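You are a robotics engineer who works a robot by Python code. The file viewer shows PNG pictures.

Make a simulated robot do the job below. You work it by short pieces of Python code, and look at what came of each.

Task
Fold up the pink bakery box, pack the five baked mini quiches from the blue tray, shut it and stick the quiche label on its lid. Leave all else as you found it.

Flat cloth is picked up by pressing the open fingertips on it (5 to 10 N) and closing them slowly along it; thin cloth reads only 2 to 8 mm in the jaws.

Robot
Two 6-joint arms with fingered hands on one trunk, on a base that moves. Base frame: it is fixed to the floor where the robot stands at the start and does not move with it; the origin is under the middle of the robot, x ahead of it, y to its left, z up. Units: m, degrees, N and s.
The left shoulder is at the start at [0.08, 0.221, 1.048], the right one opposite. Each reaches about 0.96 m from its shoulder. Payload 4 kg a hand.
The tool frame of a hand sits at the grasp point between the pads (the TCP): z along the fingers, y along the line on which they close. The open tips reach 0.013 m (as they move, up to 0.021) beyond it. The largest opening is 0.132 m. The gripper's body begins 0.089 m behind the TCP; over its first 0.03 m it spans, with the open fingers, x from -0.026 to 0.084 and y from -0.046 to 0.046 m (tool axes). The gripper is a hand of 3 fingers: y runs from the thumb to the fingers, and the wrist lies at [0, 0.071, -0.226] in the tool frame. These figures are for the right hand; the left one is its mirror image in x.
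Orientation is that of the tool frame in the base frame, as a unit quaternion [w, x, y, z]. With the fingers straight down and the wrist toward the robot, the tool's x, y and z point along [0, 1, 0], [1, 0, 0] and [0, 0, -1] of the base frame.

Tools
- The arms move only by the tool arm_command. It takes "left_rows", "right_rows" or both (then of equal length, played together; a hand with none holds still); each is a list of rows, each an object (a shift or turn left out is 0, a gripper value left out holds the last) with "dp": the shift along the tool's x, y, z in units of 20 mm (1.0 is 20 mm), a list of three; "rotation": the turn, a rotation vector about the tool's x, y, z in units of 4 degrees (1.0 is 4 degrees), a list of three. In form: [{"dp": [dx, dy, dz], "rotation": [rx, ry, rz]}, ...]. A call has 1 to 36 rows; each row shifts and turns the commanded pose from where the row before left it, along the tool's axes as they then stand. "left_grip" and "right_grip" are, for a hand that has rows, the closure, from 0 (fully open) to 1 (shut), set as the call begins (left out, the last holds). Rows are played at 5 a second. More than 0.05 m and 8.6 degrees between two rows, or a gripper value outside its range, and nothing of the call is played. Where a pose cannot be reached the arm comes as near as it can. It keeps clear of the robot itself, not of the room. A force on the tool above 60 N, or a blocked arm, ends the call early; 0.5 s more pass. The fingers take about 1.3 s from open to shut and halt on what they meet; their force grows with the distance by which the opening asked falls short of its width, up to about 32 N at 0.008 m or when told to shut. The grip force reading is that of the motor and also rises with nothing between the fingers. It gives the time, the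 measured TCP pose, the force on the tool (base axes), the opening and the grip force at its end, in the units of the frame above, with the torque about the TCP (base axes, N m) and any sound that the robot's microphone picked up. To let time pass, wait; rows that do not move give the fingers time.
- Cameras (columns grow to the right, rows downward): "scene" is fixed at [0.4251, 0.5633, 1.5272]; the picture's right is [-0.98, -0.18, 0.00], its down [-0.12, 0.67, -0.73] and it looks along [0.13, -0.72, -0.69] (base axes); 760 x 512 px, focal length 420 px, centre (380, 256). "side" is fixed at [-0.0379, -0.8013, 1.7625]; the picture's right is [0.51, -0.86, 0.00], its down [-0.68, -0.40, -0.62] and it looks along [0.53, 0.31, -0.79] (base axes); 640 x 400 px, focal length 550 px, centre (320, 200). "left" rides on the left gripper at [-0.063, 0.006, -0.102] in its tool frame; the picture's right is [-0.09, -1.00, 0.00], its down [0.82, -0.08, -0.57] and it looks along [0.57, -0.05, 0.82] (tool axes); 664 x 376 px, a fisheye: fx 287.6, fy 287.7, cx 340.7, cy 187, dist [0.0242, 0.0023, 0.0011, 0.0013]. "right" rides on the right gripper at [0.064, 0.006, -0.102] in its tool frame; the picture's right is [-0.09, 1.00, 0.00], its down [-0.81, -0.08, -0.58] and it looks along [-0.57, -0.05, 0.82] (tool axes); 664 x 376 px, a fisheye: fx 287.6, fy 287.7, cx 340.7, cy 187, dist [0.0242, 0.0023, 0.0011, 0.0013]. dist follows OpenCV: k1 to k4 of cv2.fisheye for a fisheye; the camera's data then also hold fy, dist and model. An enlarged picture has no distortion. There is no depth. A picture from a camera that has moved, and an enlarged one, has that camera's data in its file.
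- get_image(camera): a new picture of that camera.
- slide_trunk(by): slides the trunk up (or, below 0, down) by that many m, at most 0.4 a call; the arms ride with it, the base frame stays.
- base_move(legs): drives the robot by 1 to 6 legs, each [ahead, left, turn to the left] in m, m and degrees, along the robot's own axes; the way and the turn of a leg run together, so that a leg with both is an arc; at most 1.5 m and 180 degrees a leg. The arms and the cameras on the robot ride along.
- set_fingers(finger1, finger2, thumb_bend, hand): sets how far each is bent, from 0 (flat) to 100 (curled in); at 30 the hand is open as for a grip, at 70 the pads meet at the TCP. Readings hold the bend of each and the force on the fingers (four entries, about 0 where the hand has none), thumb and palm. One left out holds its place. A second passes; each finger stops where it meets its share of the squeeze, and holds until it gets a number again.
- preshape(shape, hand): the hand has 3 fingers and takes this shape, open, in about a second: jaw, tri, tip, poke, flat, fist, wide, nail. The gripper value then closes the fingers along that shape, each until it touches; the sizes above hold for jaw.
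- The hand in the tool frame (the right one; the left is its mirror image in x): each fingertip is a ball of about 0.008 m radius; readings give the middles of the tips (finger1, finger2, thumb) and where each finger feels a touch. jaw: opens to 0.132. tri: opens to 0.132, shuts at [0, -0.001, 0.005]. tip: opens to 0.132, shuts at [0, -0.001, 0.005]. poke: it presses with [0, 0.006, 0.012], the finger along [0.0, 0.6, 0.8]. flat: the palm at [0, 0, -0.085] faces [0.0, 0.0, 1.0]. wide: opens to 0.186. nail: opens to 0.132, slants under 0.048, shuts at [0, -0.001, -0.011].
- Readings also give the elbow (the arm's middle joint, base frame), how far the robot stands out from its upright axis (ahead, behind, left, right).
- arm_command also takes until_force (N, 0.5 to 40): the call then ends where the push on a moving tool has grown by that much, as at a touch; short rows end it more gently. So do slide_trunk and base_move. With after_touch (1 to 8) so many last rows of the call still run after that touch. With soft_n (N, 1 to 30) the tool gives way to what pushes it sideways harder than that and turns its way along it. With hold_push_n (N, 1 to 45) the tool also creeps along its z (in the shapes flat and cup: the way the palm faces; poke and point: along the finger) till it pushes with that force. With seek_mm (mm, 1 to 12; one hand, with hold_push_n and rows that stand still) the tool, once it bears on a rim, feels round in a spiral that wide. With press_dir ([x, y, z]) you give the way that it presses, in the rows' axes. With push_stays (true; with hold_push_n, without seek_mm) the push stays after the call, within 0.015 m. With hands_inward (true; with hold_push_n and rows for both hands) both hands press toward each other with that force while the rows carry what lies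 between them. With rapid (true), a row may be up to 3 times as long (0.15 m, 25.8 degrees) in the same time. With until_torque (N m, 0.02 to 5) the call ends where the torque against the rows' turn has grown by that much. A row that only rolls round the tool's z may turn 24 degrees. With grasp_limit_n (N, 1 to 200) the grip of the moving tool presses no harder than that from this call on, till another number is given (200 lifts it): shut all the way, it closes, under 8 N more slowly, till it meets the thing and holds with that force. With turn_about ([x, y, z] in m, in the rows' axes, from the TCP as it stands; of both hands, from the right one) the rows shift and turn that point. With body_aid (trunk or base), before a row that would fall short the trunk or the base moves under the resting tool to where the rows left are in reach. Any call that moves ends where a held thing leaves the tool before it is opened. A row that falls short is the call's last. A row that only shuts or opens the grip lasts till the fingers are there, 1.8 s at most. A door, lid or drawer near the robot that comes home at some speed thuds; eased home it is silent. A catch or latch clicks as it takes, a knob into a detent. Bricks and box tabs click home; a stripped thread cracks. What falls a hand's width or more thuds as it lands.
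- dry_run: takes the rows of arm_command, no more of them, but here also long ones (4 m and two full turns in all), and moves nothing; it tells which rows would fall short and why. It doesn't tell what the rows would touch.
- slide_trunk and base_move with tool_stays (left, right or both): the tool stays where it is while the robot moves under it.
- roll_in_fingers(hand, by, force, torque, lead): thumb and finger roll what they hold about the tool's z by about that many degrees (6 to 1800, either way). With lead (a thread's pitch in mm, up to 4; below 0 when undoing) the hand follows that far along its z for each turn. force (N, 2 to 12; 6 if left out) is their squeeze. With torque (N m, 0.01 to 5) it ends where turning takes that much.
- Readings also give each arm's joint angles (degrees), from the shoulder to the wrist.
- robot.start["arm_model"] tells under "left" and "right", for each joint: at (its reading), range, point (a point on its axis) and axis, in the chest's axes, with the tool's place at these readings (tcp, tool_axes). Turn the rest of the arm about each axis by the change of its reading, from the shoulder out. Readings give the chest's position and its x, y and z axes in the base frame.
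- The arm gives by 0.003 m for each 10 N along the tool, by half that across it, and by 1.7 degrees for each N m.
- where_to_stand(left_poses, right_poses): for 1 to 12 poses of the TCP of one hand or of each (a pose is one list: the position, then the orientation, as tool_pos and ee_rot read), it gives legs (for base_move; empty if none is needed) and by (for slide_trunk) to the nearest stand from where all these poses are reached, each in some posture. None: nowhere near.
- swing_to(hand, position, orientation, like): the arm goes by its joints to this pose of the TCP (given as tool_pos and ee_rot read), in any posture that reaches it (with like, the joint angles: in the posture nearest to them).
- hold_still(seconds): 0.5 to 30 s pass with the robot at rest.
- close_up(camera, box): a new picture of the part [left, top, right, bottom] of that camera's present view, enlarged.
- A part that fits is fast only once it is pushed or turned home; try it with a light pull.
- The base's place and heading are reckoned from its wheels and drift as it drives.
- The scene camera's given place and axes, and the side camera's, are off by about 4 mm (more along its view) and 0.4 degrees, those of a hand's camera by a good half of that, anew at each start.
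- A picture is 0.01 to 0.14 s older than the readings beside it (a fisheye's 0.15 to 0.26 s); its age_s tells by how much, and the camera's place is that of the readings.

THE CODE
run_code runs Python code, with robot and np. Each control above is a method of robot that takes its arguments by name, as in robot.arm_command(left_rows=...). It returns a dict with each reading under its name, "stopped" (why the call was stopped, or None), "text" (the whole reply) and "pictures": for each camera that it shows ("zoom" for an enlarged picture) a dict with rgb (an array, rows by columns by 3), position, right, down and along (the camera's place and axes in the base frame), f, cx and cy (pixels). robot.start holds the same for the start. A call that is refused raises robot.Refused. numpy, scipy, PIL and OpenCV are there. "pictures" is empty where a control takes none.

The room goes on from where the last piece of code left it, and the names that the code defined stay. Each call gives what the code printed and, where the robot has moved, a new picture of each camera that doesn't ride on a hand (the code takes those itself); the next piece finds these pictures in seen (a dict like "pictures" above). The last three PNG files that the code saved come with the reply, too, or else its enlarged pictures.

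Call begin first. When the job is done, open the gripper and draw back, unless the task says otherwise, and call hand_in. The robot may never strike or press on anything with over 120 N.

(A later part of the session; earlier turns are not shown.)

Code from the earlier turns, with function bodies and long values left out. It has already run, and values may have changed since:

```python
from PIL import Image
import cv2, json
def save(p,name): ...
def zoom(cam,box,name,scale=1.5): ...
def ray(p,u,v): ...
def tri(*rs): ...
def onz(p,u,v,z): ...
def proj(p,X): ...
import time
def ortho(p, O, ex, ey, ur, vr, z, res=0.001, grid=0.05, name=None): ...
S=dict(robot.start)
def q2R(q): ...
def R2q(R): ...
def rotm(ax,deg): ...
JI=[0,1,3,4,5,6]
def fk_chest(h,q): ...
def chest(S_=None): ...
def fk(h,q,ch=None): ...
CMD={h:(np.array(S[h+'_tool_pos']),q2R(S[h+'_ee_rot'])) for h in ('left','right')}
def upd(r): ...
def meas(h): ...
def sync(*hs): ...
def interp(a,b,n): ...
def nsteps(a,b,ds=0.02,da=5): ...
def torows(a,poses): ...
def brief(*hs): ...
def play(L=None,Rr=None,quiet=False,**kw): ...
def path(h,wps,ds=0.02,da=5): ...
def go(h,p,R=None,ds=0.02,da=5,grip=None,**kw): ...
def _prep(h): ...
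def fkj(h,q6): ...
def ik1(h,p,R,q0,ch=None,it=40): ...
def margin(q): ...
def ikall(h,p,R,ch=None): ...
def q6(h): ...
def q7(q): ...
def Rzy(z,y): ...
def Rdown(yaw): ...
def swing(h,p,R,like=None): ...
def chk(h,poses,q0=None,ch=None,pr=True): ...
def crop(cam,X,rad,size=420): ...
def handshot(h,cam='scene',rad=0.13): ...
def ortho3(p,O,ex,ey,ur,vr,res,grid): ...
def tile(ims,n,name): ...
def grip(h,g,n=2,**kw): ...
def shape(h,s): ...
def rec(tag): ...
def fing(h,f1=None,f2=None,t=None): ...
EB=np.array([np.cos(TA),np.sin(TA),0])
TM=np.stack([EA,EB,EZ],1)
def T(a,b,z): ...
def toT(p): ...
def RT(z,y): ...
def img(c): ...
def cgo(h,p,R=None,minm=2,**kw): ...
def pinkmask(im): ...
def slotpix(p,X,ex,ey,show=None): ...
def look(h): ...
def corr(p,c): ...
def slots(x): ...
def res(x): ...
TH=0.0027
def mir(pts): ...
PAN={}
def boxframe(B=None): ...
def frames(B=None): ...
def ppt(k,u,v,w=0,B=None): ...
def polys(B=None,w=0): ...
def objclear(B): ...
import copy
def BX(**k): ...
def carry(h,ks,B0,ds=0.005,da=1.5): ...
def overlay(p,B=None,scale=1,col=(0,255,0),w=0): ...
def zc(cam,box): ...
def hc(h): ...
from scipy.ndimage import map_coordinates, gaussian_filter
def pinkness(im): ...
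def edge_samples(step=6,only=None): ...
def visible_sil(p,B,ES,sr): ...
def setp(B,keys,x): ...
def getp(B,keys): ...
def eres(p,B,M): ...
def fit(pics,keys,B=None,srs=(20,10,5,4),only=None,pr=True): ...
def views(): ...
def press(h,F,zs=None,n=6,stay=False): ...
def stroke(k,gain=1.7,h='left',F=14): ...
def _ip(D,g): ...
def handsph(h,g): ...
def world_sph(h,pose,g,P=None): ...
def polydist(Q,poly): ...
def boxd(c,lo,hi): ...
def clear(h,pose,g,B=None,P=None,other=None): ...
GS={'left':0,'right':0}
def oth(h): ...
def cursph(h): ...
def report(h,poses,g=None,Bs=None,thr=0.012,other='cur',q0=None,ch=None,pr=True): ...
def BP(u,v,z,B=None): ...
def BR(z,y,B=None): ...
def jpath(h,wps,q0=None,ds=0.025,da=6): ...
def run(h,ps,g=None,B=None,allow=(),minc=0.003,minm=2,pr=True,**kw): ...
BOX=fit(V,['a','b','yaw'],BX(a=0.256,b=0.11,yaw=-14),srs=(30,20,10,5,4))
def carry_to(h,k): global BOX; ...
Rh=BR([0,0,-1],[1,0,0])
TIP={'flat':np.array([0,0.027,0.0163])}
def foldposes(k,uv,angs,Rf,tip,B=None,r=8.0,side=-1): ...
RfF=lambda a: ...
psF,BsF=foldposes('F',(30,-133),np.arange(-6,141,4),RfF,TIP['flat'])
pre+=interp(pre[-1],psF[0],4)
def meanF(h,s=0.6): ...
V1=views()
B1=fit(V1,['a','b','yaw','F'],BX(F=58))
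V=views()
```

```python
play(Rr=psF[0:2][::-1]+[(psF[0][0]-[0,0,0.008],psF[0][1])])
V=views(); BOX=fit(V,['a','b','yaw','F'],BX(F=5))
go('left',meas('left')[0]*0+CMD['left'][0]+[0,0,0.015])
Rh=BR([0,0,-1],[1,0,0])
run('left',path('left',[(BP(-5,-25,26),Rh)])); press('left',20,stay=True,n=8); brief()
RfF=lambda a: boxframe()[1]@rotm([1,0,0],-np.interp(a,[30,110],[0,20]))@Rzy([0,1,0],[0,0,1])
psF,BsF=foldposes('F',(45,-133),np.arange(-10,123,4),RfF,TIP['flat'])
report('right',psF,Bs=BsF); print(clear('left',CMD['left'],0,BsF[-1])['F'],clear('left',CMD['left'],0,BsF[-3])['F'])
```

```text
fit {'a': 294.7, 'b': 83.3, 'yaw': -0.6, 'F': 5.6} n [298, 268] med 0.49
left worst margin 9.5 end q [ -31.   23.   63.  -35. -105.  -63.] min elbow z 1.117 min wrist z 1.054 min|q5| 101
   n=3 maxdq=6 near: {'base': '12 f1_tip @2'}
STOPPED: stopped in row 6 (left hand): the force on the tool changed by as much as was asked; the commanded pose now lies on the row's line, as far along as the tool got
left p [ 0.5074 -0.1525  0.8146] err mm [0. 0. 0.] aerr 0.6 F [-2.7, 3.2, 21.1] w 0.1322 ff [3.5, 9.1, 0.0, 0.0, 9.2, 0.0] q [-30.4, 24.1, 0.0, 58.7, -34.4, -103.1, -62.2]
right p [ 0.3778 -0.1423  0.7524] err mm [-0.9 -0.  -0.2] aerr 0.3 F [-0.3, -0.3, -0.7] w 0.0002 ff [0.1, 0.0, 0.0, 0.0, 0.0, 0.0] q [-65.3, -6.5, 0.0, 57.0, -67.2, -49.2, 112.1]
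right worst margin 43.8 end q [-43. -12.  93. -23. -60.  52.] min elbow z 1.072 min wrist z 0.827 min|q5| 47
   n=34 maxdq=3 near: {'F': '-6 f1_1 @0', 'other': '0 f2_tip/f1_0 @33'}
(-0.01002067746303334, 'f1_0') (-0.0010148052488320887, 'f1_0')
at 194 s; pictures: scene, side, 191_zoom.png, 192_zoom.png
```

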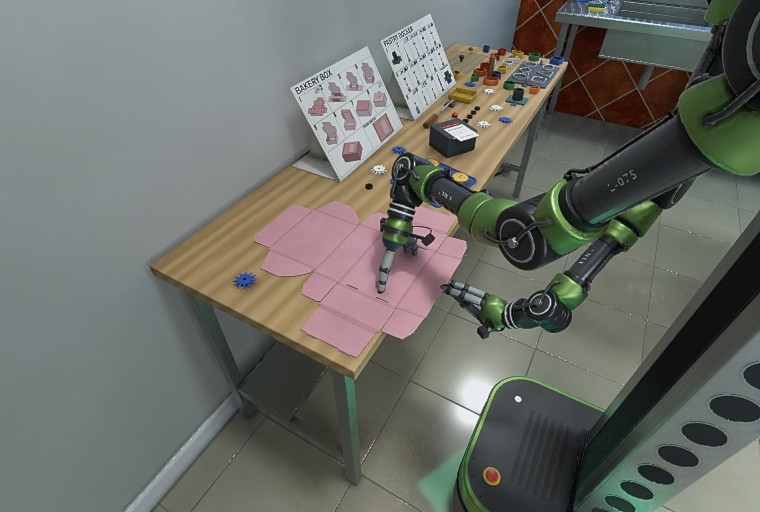

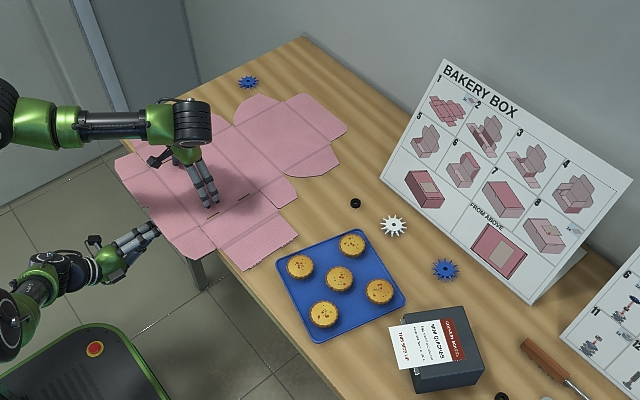

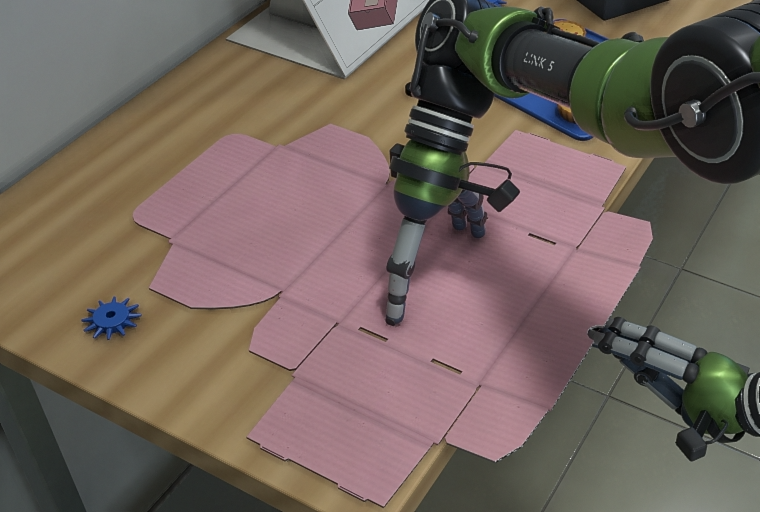

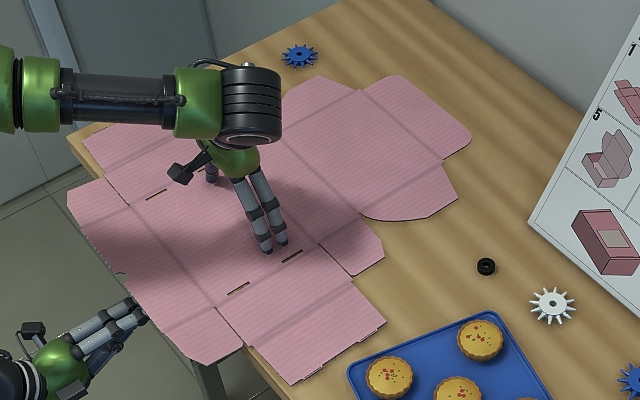

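```python
play(Rr=path('right',[psF[0]]))
for a,b in((0,8),(8,12),(12,16),(16,21),(21,26),(26,30)):
    play(Rr=psF[a:b]); print(BsF[b-1]['ang']['F'],meanF('right'),TM.T@S['left_wrist_force'],S['left_tool_pos'])
V1=views(); B1=fit(V1,['a','b','yaw','F'],BX(F=104))
for a,b in((26,30),(22,26),(18,22),(14,18),(8,14)):
    play(Rr=psF[a:b][::-1]); print(BsF[a]['ang']['F'],meanF('right'))
V=views()
tile([overlay(v,B1) for v in V1]+[v['rgb'] for v in V],2,'a.png')
```

```text
18 (array([-0.1, -0.8, -1.8]), [0.0, 0.0, 0.0, 0.0, 0.0, 0.1]) [-1.7731 -1.8937 19.8   ] [0.5076, -0.1524, 0.8146]
34 (array([ 1. , -0.9, -5.6]), [0.1, 0.1, 0.0, 0.0, 0.0, 0.0]) [-1.0266 -3.1154 21.8   ] [0.5076, -0.1531, 0.8145]
50 (array([-1. , -2.6, -4.7]), [0.0, 0.0, 0.1, 0.1, 0.0, 0.0]) [ 0.2085 -1.1986 19.7   ] [0.5071, -0.152, 0.8147]
70 (array([ 0.6, -3.1, -2.2]), [0.0, 0.1, 0.0, 0.1, 0.1, 0.0]) [-0.707  -1.3077 18.9   ] [0.5071, -0.1521, 0.8148]
90 (array([ 0.6, -3.3, -1.2]), [0.1, 0.0, 0.1, 0.1, 0.0, 0.0]) [-1.538  -0.7514 19.4   ] [0.5071, -0.1522, 0.8149]
106 (array([ 0. , -3.2, -0.7]), [0.0, 0.0, 0.0, 0.1, 0.0, 0.0]) [-2.2632 -2.9134 19.2   ] [0.5073, -0.1518, 0.8149]
fit {'a': 294.7, 'b': 83.6, 'yaw': -0.6, 'F': 84.0} n [329, 310] med 0.50
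94 (array([-0.9, -1.5,  0.3]), [0.1, 0.0, 0.0, 0.0, 0.0, 0.1])
78 (array([ 0.3, -0.3, -0.4]), [0.1, 0.0, 0.0, 0.0, 0.0, 0.0])
62 (array([-0.6,  0.4, -0.6]), [0.0, 0.0, 0.0, 0.0, 0.0, 0.0])
46 (array([-0.8,  0.2,  0.3]), [0.0, 0.1, 0.0, 0.0, 0.1, 0.0])
22 (array([-0.1, -1. , -0.1]), [0.0, 0.0, 0.0, 0.0, 0.0, 0.1])
at 217 s; pictures: scene, side, a.png
```

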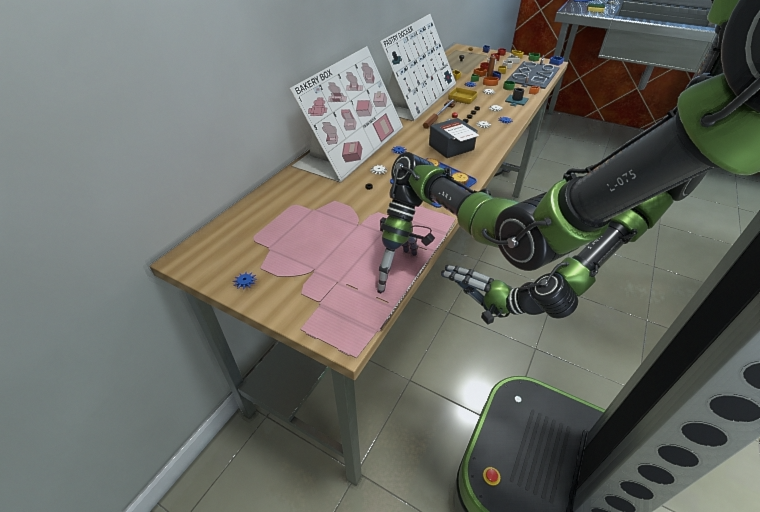

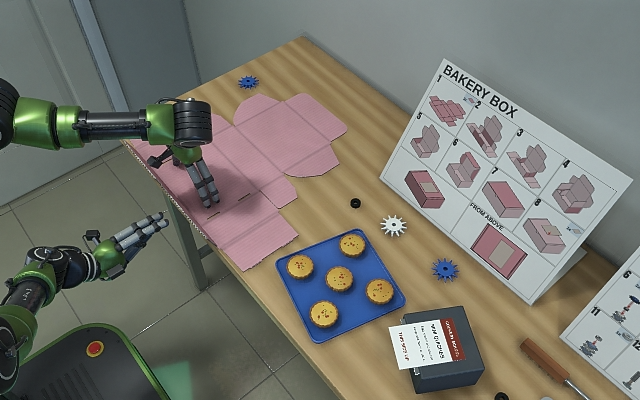

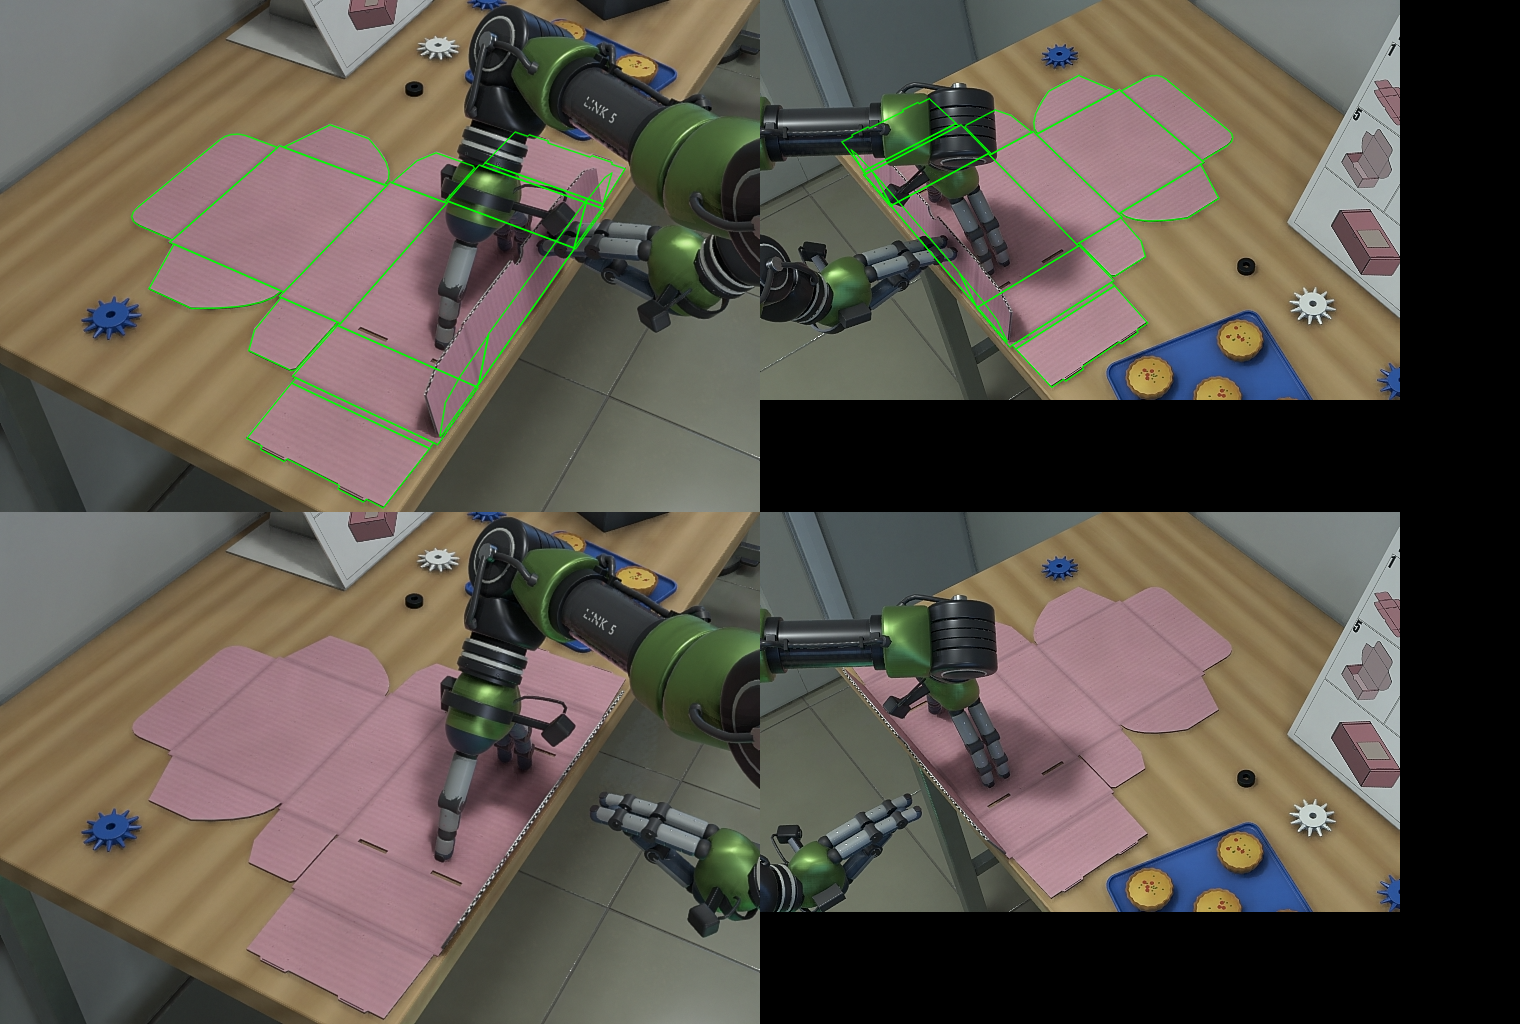

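```python
def _cutsamples(step=5):
    out={}
    for k,(par,hp,ax,poly) in PAN.items():
        P=np.array(poly,float); L=[]
        for i in range(len(P)):
            a,b=P[i],P[(i+1)%len(P)]; l=np.linalg.norm(b-a); n=max(1,int(l//step)); d=(b-a)/l
            for j in range(n):
                x=a+(b-a)*(j+0.5)/n; crease=False
                for k2,(p2,h2,a2,poly2) in PAN.items():
                    if (k2==k and p2) or p2==k:
                        a2=np.array(a2,float); e=x-np.array(h2)
                        if abs(e[0]*a2[1]-e[1]*a2[0])<1.6 and abs(d@a2)>0.99: crease=True
                L.append([x[0],x[1],d[0],d[1],crease])
        out[k]=np.array(L)
    return out
CS=_cutsamples()
def inpoly(Q,poly):
    A=np.array(poly,float)/1000; Bq=np.roll(A,-1,0); d=Bq-A
    c=((A[:,1]>Q[:,None,1])!=(Bq[:,1]>Q[:,None,1]))&(Q[:,None,0]<A[:,0]+(Q[:,None,1]-A[:,1])*d[:,0]/np.where(d[:,1]==0,1e-12,d[:,1]))
    return c.sum(1)%2==1
def robsph():
    cs=[];rs=[]
    for h in('left','right'):
        n,c,r=world_sph(h,meas(h),GS[h],fk(h,S[h+'_joint angles'])[2][JI]); cs.append(c); rs.append(r)
    return np.vstack(cs),np.concatenate(rs)
def vis(p,X,F,rob=None):
    o=np.array(p['position']); D=X-o; L=np.linalg.norm(D,axis=1); ok=(D@p['along'])>0.01
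    for k in PAN:
        t,R=F[k]; den=D@R[:,2]; s=((t-o)@R[:,2])/np.where(np.abs(den)<1e-9,1e-9,den); m=(s>0)&((1-s)*L>0.006)
        if m.any():
            Q=((o+s[m,None]*D[m])-t)@R; hid=inpoly(Q[:,:2],PAN[k][3]); idx=np.where(m)[0][hid]; ok[idx]=False
    if rob is not None:
        c,r=rob; keep=np.linalg.norm(c-o,axis=1)>r+0.012; c,r=c[keep],r[keep]
        U=D/L[:,None]; tt=np.clip(U@(c-o).T,0,L[:,None]); d2=((c-o)**2).sum(1)-2*tt*(U@(c-o).T)+tt**2; ok&=~(d2<(r*1.1)**2).any(1)
    return ok
def mpts(B,keys=None,crease=False):
    F=frames(B); X=[];Dn=[];K=[]
    for k in (keys or PAN):
        s=CS[k] if crease else CS[k][CS[k][:,4]==0]
        if len(s)==0: continue
        X.append(F[k][0]+np.c_[s[:,:2]/1000,np.zeros(len(s))]@F[k][1].T); Dn.append(np.c_[s[:,2:4],np.zeros(len(s))]@F[k][1].T); K+=[k]*len(s)
    return np.vstack(X),np.vstack(Dn),K,F
def prep(p):
    if 'gx' not in p:
        f=np.log(p['rgb'].astype(float)+12); pm=cv2.dilate((pinkness(p['rgb'])>0.05).astype(np.uint8),np.ones((9,9),np.uint8))
        p['gx']={};p['rob']=robsph()
        for s in(1.0,2.5):
            gx=np.stack([gaussian_filter(f[...,c],s,order=(0,1)) for c in range(3)],-1)*s; gy=np.stack([gaussian_filter(f[...,c],s,order=(1,0)) for c in range(3)],-1)*s
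            J=[gaussian_filter((a*b).sum(-1),s*0.9)*pm for a,b in((gx,gx),(gx,gy),(gy,gy))]; p['gx'][s]=J
    return p
def escore(pics,B,keys=None,s=1.0):
    X,Dn,K,F=mpts(B,keys); tot=0;n=0
    for p in pics:
        prep(p); ok=vis(p,X,F,p['rob']); uv=proj(p,X[ok]); t=proj(p,X[ok]+Dn[ok]*0.001)-uv; t/=np.linalg.norm(t,axis=1,keepdims=True)+1e-9
        J=[map_coordinates(j,[uv[:,1],uv[:,0]],order=1) for j in p['gx'][s]]
        en=J[0]*t[:,1]**2-2*J[1]*t[:,0]*t[:,1]+J[2]*t[:,0]**2; et=J[0]+J[2]-en
        e=np.sqrt(np.maximum(en,0))-np.sqrt(np.maximum(et,0)); inb=(uv[:,0]>0)&(uv[:,1]>0)&(uv[:,0]<p['rgb'].shape[1])&(uv[:,1]<p['rgb'].shape[0])
        tot+=np.sum((np.tanh(e/0.07)-0.15)*inb)
    return tot
def desc(k):
    out=[k]
    for c in PAN:
        if PAN[c][0]==k: out+=desc(c)
    return out
def scan(pics,B,k,rng=40,step=1.5,keys=None,s=1.0):
    x0=getp(B,[k])[0]; xs=x0+np.arange(-rng,rng+1e-6,step); sc=[escore(pics,setp(B,[k],[x]),keys or (desc(k) if k in PAN else None),s) for x in xs]
    i=int(np.argmax(sc)); return setp(B,[k],[xs[i]]),sc[i]
def efit(pics,B,wide=(),fine=(),rng=40,pose=True):
    for k in wide: B,_=scan(pics,B,k,rng,1.5,keys=[k] if k in PAN and k!='TR' and k!='TL' else None,s=2.5)
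    ks=(['a','b','yaw'] if pose else [])+[k for k in list(wide)+list(fine) if not(pose and k in('a','b','yaw'))]
    for s,rg,st in((2.5,4,1.0),(1.0,2,0.5)):
        for k in ks:
            f=0.4 if k=='yaw' else 1; B,_=scan(pics,B,k,rg*f,st*f,s=s)
    print('efit',{k:round(float(v),1) for k,v in zip(ks,getp(B,ks))}); return B
def ov(p,B=None,scale=1):
    B=B or BOX; im=np.ascontiguousarray(cv2.resize(p['rgb'],None,fx=scale,fy=scale,interpolation=cv2.INTER_CUBIC))
    X,_,_,F=mpts(B,crease=True); ok=vis(p,X,F,p.get('rob') or robsph())
    for u,v in (proj(p,X[ok])+0.5)*scale-0.5:
        if abs(u)<5000 and abs(v)<5000: cv2.circle(im,(int(u*16),int(v*16)),14,(0,255,0),-1,cv2.LINE_AA,4)
    return im
t0=time.time(); BOX=efit(V,BX(F=70),wide=['F'],fine=['eFR','eFL']); print(time.time()-t0)
B1=efit(V1,BX(F=100),wide=['F'])
tile([ov(v,B1) for v in V1]+[ov(v) for v in V],2,'a.png')
```

```text
efit {'a': 295.7, 'b': 85.8, 'yaw': -0.6, 'F': 70.0, 'eFR': 1.5, 'eFL': -1.5}
1.7334401607513428
efit {'a': 294.7, 'b': 84.3, 'yaw': -0.6, 'F': 105.0}
at 217 s; pictures: a.png
```

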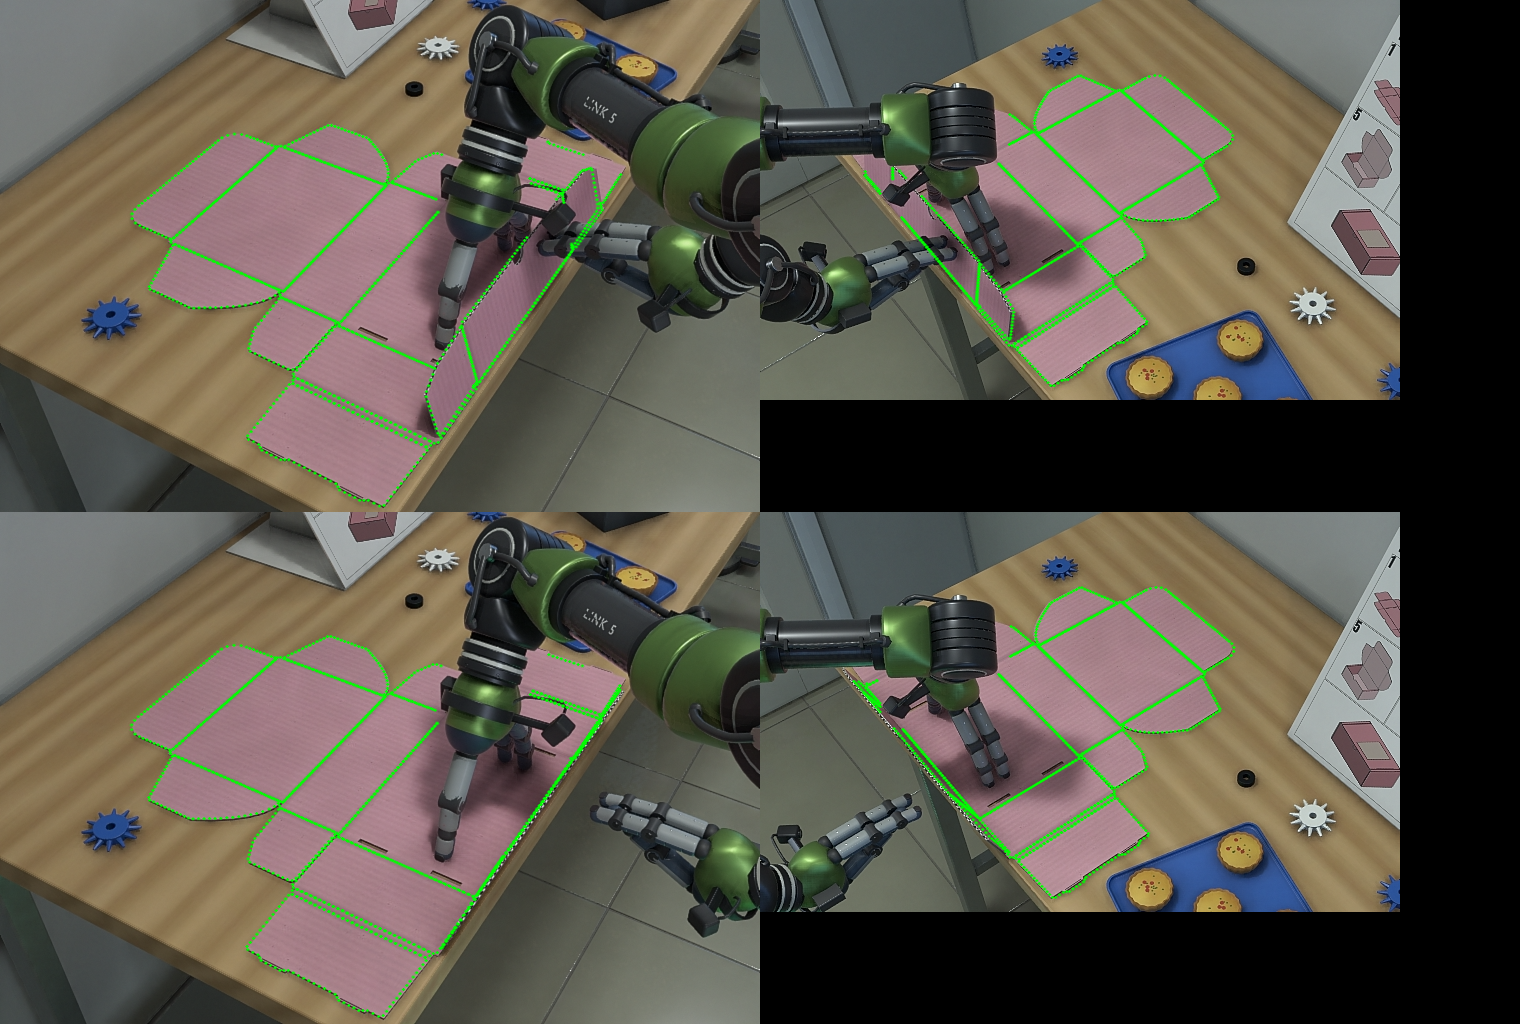

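```python
BOX.update(a=0.2947,b=0.0836,yaw=-0.6); BOX['ang'].update(eFR=0,eFL=0)
go('left',CMD['left'][0]+[0,0,0.012])
run('left',path('left',[(BP(-5,15,26),Rh)]),pr=False); press('left',16,stay=True,n=8)
V=views(); BOX=efit(V,BOX,wide=['F'],rng=10,pose=False)
RfF=lambda a: boxframe()[1]@rotm([1,0,0],-np.interp(a,[30,110],[0,20]))@Rzy([0,1,0],[0,0,1])
psF,BsF=foldposes('F',(45,-133),np.r_[np.arange(54,123,4),124],RfF,TIP['flat'])
report('right',psF,Bs=BsF); print(clear('left',CMD['left'],0,BsF[-1])['F'])
play(Rr=path('right',[psF[0]])+psF[1:]); print(meanF('right'))
V1=views(); B1=efit(V1,BX(F=123),wide=['F'],rng=10,pose=False)
play(Rr=psF[::-1])
V=views(); BOX=efit(V,BX(F=88),wide=['F'],rng=20,pose=False)
upd(robot.hold_still(seconds=15)); V=views(); BOX=efit(V,BOX,wide=['F'],rng=20,pose=False)
tile([ov(v,B1) for v in V1]+[ov(v) for v in V],2,'a.png')
```

```text
STOPPED: stopped in row 3 (left hand): the force on the tool changed by as much as was asked; the commanded pose now lies on the row's line, as far along as the tool got
efit {'F': 72.0}
right worst margin 48.3 end q [-43. -12.  92. -23. -60.  52.] min elbow z 1.073 min wrist z 0.912 min|q5| 53
   n=19 maxdq=3 near: {'F': '-0 f1_tip @13', 'other': '36 f2_tip/f1_0 @18'}
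(0.02571918407332476, 'f1_0')
(array([ 1.3, -4.2,  1.7]), [0.1, 0.0, 0.0, 0.0, 0.1, 0.0])
efit {'F': 122.5}
efit {'F': 71.0}
efit {'F': 71.0}
at 247 s; pictures: scene, side, a.png
```

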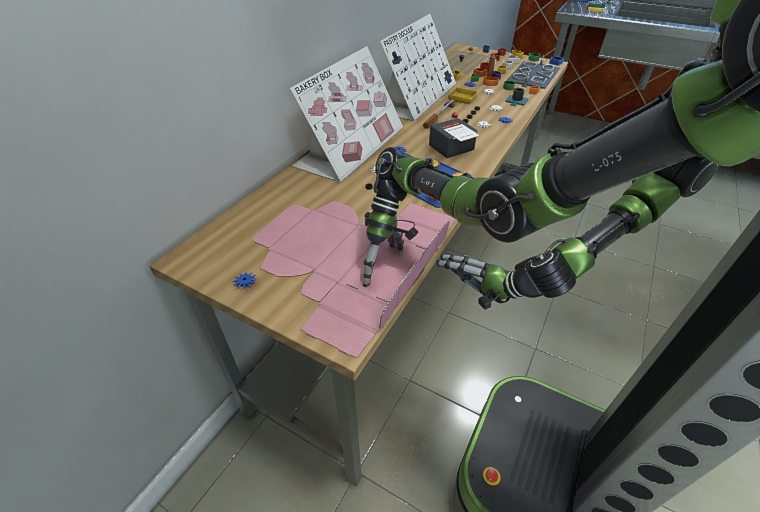

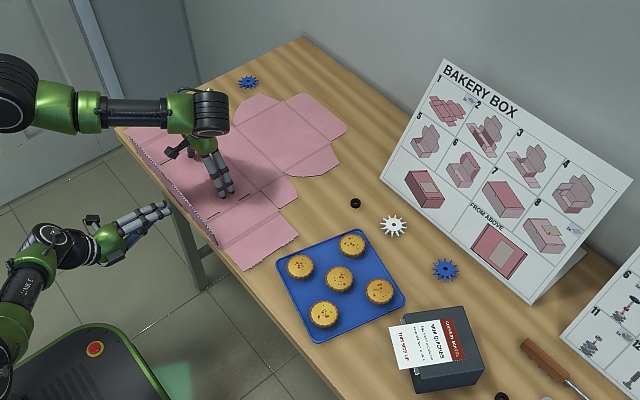

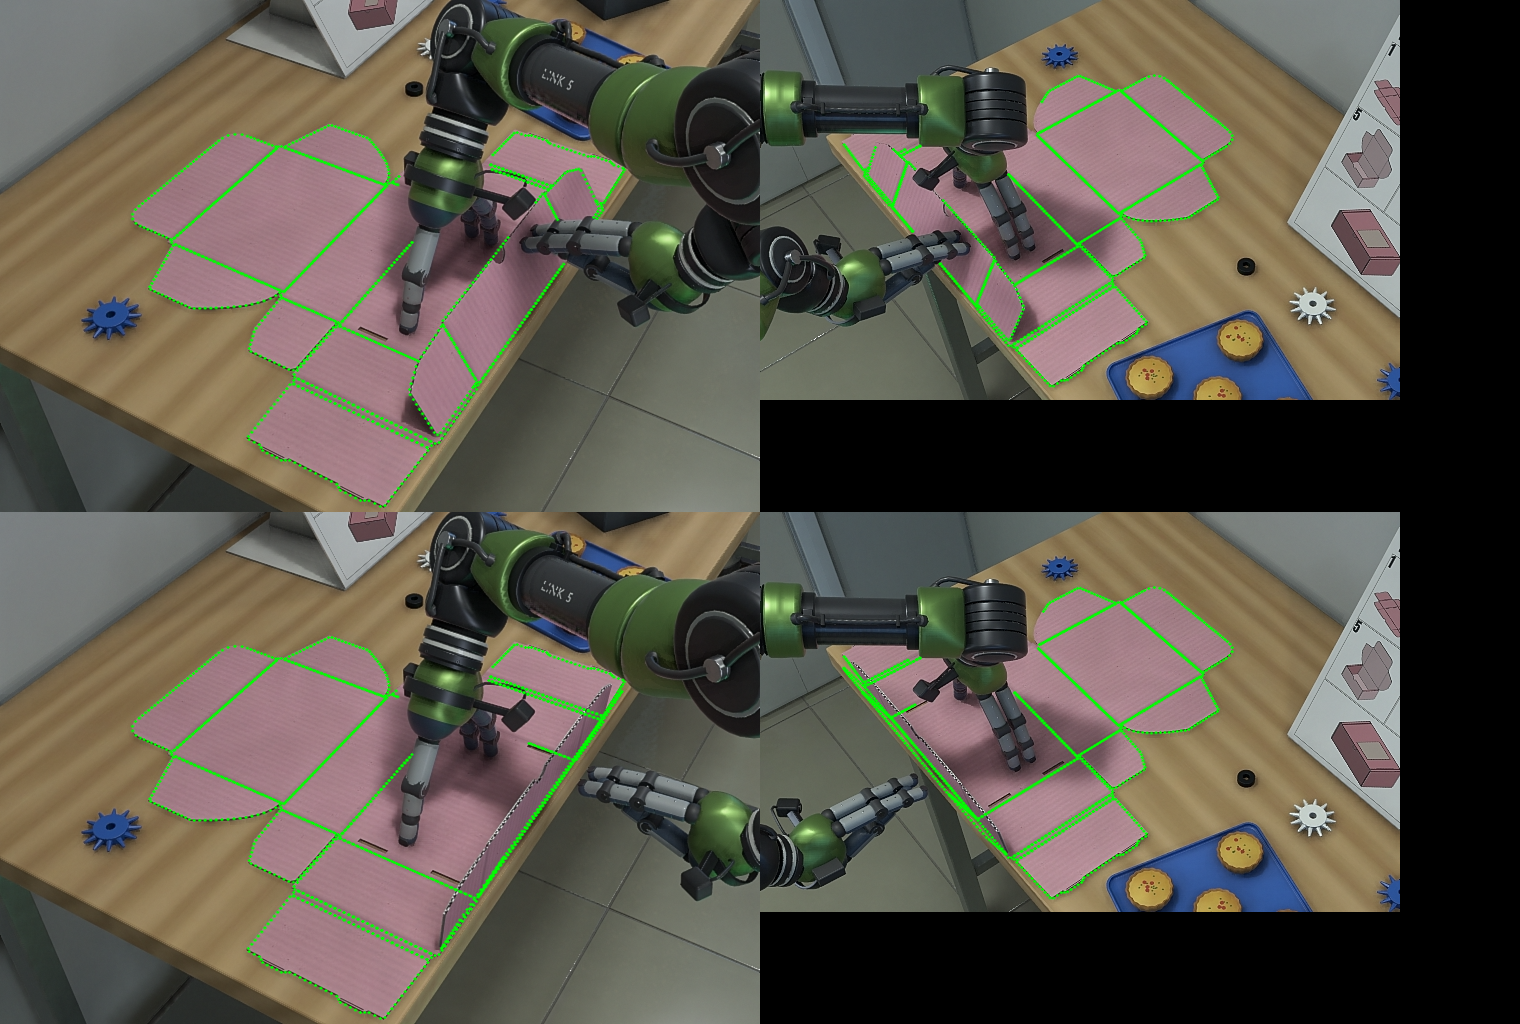

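```python
def prep(p):
    if p.get('ver')!=2:
        f=p['rgb'].astype(float)+10; pk=np.clip((f[...,0]-f[...,1])/(f[...,0]+f[...,1]),0,0.13)*np.clip((f[...,2]/f[...,1]-0.80)/0.2,0,1)/0.13
        lg=np.log(f[...,0]); pm=cv2.dilate((pinkness(p['rgb'])>0.05).astype(np.uint8),np.ones((9,9),np.uint8))
        p['gx']={}; p['ver']=2
        if 'rob' not in p: p['rob']=robsph()
        ch=np.stack([pk*0.6,lg*0.5],-1)
        for s in(1.0,2.5):
            s1=min(s,1.3)
            gx=np.stack([gaussian_filter(ch[...,c],s1,order=(0,1)) for c in range(2)],-1)*s1; gy=np.stack([gaussian_filter(ch[...,c],s1,order=(1,0)) for c in range(2)],-1)*s1
            p['gx'][s]=[gaussian_filter((a*b).sum(-1),s*1.1)*pm for a,b in((gx,gx),(gx,gy),(gy,gy))]
    return p
def escore(pics,B,keys=None,s=1.0):
    X,Dn,K,F=mpts(B,keys); tot=0
    for p in pics:
        prep(p); ok=vis(p,X,F,p['rob']); uv=proj(p,X[ok]); t=proj(p,X[ok]+Dn[ok]*0.001)-uv; l=np.linalg.norm(t,axis=1,keepdims=True)+1e-9; t/=l
        J=[map_coordinates(j,[uv[:,1],uv[:,0]],order=1) for j in p['gx'][s]]
        en=J[0]*t[:,1]**2-2*J[1]*t[:,0]*t[:,1]+J[2]*t[:,0]**2; et=J[0]+J[2]-en
        e=np.sqrt(np.maximum(en,0))-0.5*np.sqrt(np.maximum(et,0)); inb=(uv[:,0]>0)&(uv[:,1]>0)&(uv[:,0]<p['rgb'].shape[1])&(uv[:,1]<p['rgb'].shape[0])
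        tot+=np.sum((np.tanh(e/0.035)-0.3)*inb)
    return tot
print([(a,round(escore(V,BX(F=a),desc('F'),2.5))) for a in range(66,100,2)])
BOX=efit(V,BX(F=88),wide=['F'],rng=10,pose=False)
tile([ov(v,scale=1.3) for v in V],2,'a.png')
```

```text
[(66, 63), (68, 73), (70, 120), (72, 147), (74, 143), (76, 121), (78, 128), (80, 148), (82, 156), (84, 158), (86, 158), (88, 155), (90, 143), (92, 108), (94, 57), (96, 24), (98, 10)]
efit {'F': 83.5}
at 247 s; pictures: a.png
```

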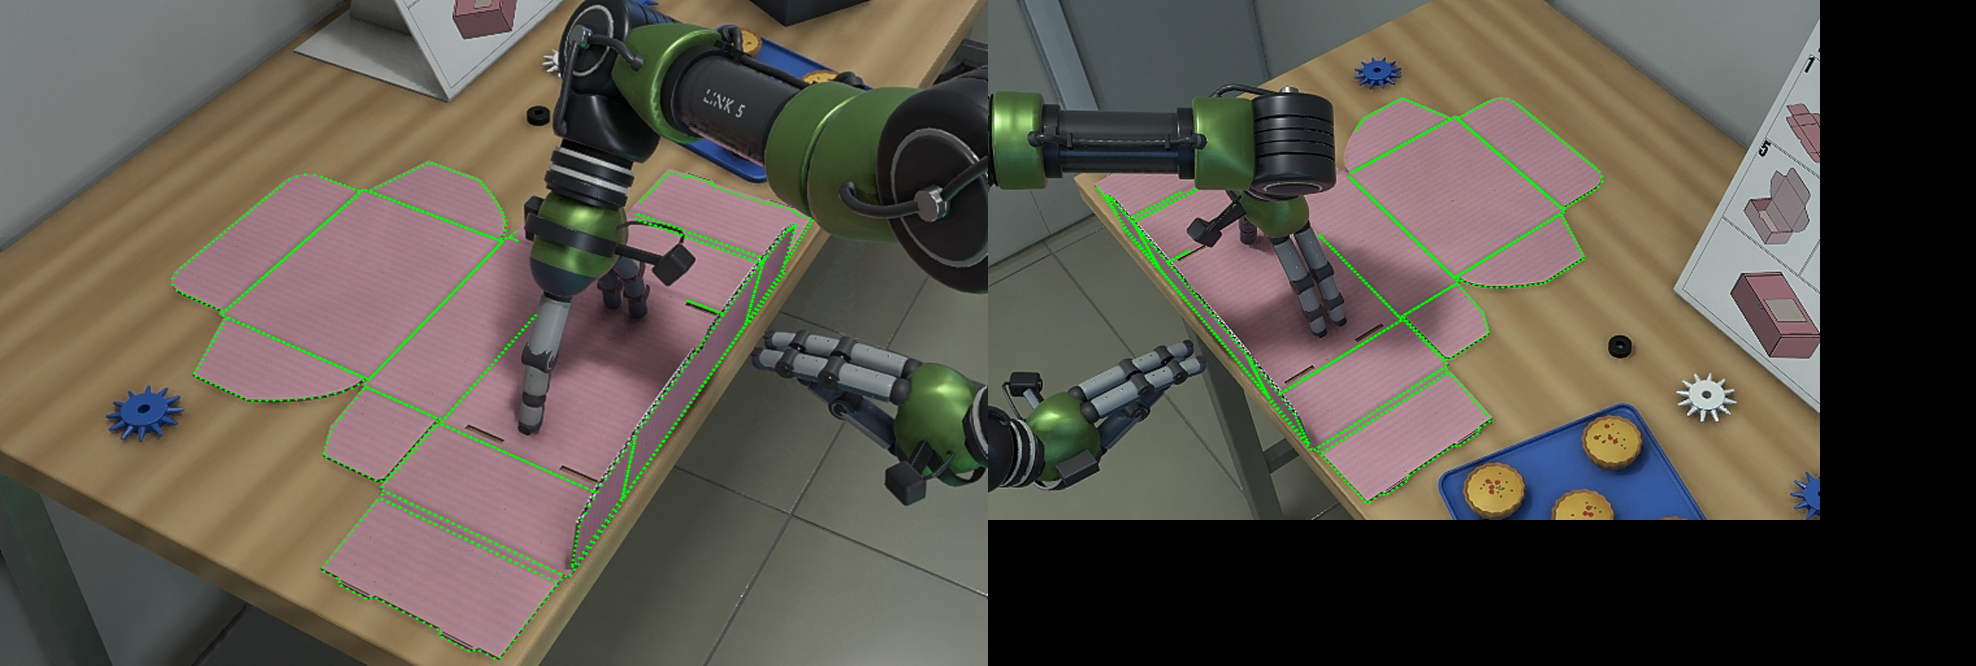

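```python
def scan(pics,B,k,rng=40,step=1.5,keys=None,s=1.0,pr=False):
    x0=getp(B,[k])[0]; xs=x0+np.arange(-rng,rng+1e-6,step); sc=np.array([escore(pics,setp(B,[k],[x]),keys or (desc(k) if k in PAN else None),s) for x in xs])
    i=int(np.argmax(sc)); th=sc[i]-0.25*(sc[i]-np.percentile(sc,15)); lo=hi=i
    while lo>0 and sc[lo-1]>th: lo-=1
    while hi<len(xs)-1 and sc[hi+1]>th: hi+=1
    w=sc[lo:hi+1]-th+1e-9
    if pr: print([(round(x,1),round(c)) for x,c in zip(xs,sc)])
    return setp(B,[k],[float((xs[lo:hi+1]*w).sum()/w.sum())]),sc[i]
def efit(pics,B,wide=(),fine=(),rng=20,pose=False,pr=True):
    for k in wide: B,_=scan(pics,B,k,rng,1.5,keys=[k] if k in PAN and k not in('TR','TL') else None,s=2.5)
    ks=(['a','b','yaw'] if pose else [])+[k for k in list(wide)+list(fine) if not(pose and k in('a','b','yaw'))]
    for it in range(2 if len(ks)>1 else 1):
        for k in ks:
            f=0.4 if k=='yaw' else 1; B,_=scan(pics,B,k,6*f,1.0*f,s=2.5)
    if pr: print('efit',{k:round(float(v),1) for k,v in zip(ks,getp(B,ks))})
    return B
psF,BsF=foldposes('F',(45,-133),np.r_[np.arange(62,127,4),127],RfF,TIP['flat'])
play(Rr=path('right',[psF[0]])+psF[1:]+[psF[-1]]*2); play(Rr=psF[::-1])
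V=views(); BOX=efit(V,BX(F=88),wide=['F'],rng=8); print(efit(V,BOX,pose=True)['b'])
# reach study for the lid's right flap
c0,C0=chest()
for fw in(0.08,0.12,0.15):
  for H in(1.30,1.38,1.45):
    ch=(np.r_[(c0+fw*EB)[:2],H],C0); s=''
    for h,p,R in(('right',BP(150,240,5),BR([0,0,-1],[1,0,0])),('right',BP(150,240,5),BR([0,0.35,-1],[1,0,0])),('left',BP(-150,240,5),BR([0,0,-1],[-1,0,0])),('right',BP(0,350,5),BR([0,0.3,-1],[0.3,-1,0])),('left',BP(0,20,12),BR([0,0,-1],[1,0,0])),('left',BP(0,20,12),BR([0,0,-1],[-1,0,0])),('left',BP(-20,220,12),BR([0,0.3,-1],[-1,0,0]))):
        o=ikall(h,p,R,ch); s+=' %5.0f'%(o[0][1] if o else -99)
    print(fw,H,s)
Image.fromarray(robot.get_image(camera='right')['pictures']['right']['rgb']).save('a.png')
zoom('scene',[300,300,560,512],'b.png',1)
```

```text
efit {'F': 91.0}
efit {'a': 295.6, 'b': 84.4, 'yaw': -0.5}
0.08437397097144149
0.08 1.3     25    33    23     3   -11    17    35
0.08 1.38    -99    43   -99   -99    -1    27    46
0.08 1.45    -99    34   -99   -99     9    37    37
0.12 1.3     20    30    17    -0   -14    17    32
0.12 1.38     31    40    28    10    -4    27    43
0.12 1.45    -99    50   -99   -99     5    37    53
0.15 1.3     17    28    14     0   -17    17    31
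0.15 1.38     27    38    24     8    -7    28    41
0.15 1.45     37    48    35   -99     3    37    51
at 255 s; pictures: scene, side, a.png, b.png
```

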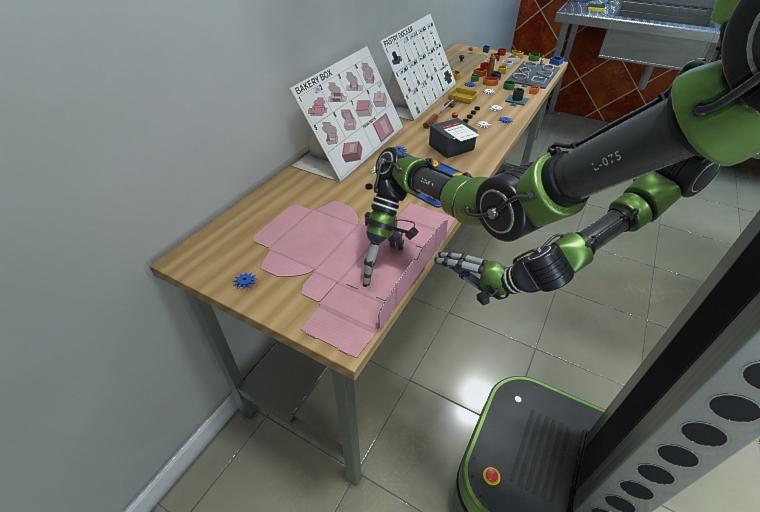

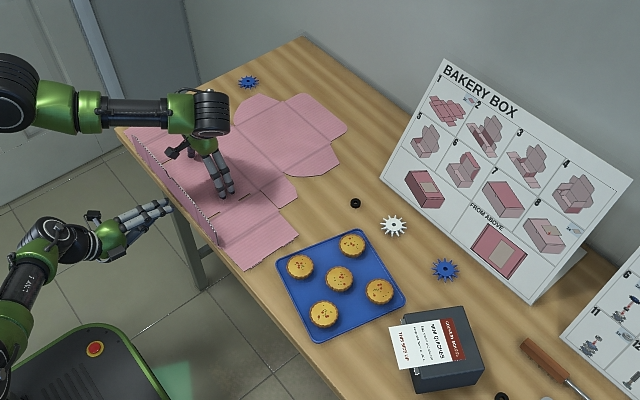

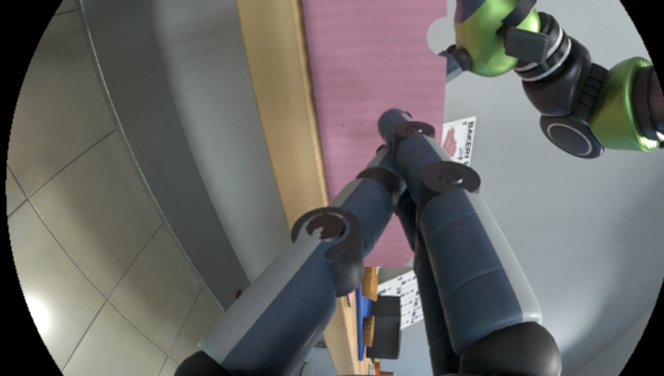

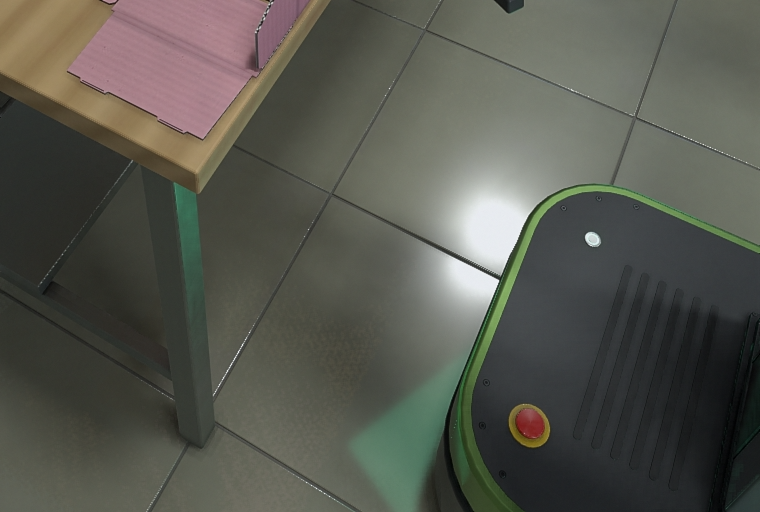

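```python
BOX['ang']['F']=90.0
go('left',CMD['left'][0]+[0,0,0.012])
run('left',path('left',[(CMD['left'][0]+[0,0,0.10],BR([0,0.4,-1],[1,0,0]))]))
LP=(T(0.02,0.12,0.96),RT([0.1,0.35,-1],[-1,0,0])); RP=(T(0.56,0.12,0.96),RT([-0.1,0.35,-1],[1,0,0]))
a=jpath('left',[(T(0.05,0.15,1.0),RT([0.1,0.9,-0.6],[0,0,1])),LP]); report('left',a)
b=path('right',[(CMD['right'][0]-0.04*EB+[0,0,0.05],None),(T(0.5,-0.03,1.0),RT([0,0.9,-0.6],[0,0,1]))]); qb=chk('right',b)[1][-1][0]
b+=jpath('right',[RP],q0=qb); report('right',b,other=None);
```

```text
left worst margin 9.8 end q [ -33.   16.   86.  -46. -105.  -61.] min elbow z 1.097 min wrist z 1.071 min|q5| 103
   n=5 maxdq=8 near: {}
left worst margin 10.3 end q [  21.   15.   94.   50. -104.   76.] min elbow z 1.077 min wrist z 1.138 min|q5| 98
   n=34 maxdq=5 near: {}
right worst margin 11.1 end q [ -9. -24. 136.  -3. -96.   9.] min elbow z 1.080 min wrist z 0.938 min|q5| 56
right worst margin 11.1 end q [  15.   13.   96.   50. -100.   80.] min elbow z 1.071 min wrist z 0.938 min|q5| 56
   n=32 maxdq=8 near: {}
at 258 s; pictures: scene, side
```

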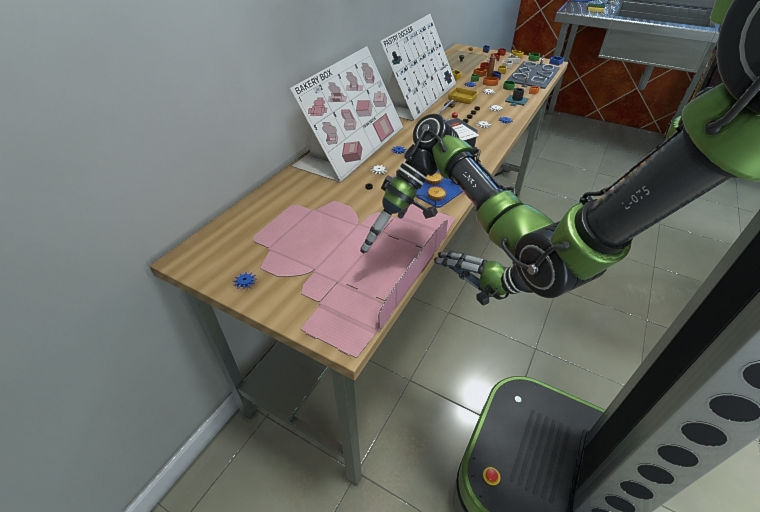

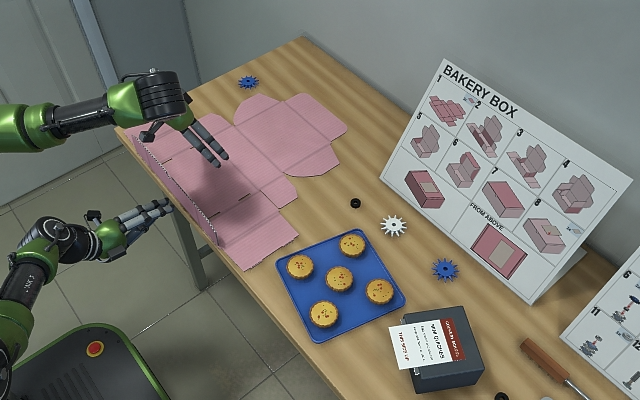

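```python
run('left',a,pr=False); run('right',b,pr=False); shape('right','jaw'); GS['right']=0; brief()
r=upd(robot.base_move(legs=[[0.12,0,0]])); print(r['stopped'],S['robot x, y, heading'])
r=upd(robot.slide_trunk(by=-0.05)); sync(); print(S['chest position'],toT(S['chest position'])); brief()
pl=hc('left'); pr=hc('right')
tile([ov(pl),ov(pr)],2,'a.png')
```

```text
left p [0.655  0.0816 0.9551] err mm [ 0.9 -0.8 -4.9] aerr 1.1 F [-0.5, -0.1, 0.1] w 0.132 ff [0.0, 0.0, 0.0, 0.0, 0.1, 0.1] q [20.6, 14.6, 0.0, 93.5, 49.9, -104.1, 76.6]
right p [ 0.4763 -0.4267  0.96  ] err mm [0.9 0.5 0. ] aerr 0.4 F [0.4, -0.5, 0.2] w 0.1321 ff [0.1, 0.1, 0.0, 0.0, 0.0, 0.1] q [14.9, 12.2, 0.0, 97.3, 49.9, -100.4, 80.3]
None [0.1132, -0.0384, -19.4]
[0.1177, -0.0408, 1.3988] [ 0.3138 -0.3454  1.3988]
left p [0.7682 0.0429 0.9047] err mm [0. 0. 0.] aerr 0.0 F [0.3, 0.0, 0.1] w 0.132 ff [0.0, 0.1, 0.0, 0.1, 0.0, 0.1] q [20.6, 14.6, 0.0, 93.3, 49.8, -103.9, 76.3]
right p [ 0.5904 -0.467   0.9096] err mm [0. 0. 0.] aerr 0.0 F [-0.5, 0.5, 0.5] w 0.1321 ff [0.1, 0.1, 0.0, 0.0, 0.0, 0.0] q [15.0, 12.1, 0.0, 97.0, 49.8, -100.2, 80.0]
at 277 s; pictures: scene, side, a.png
```

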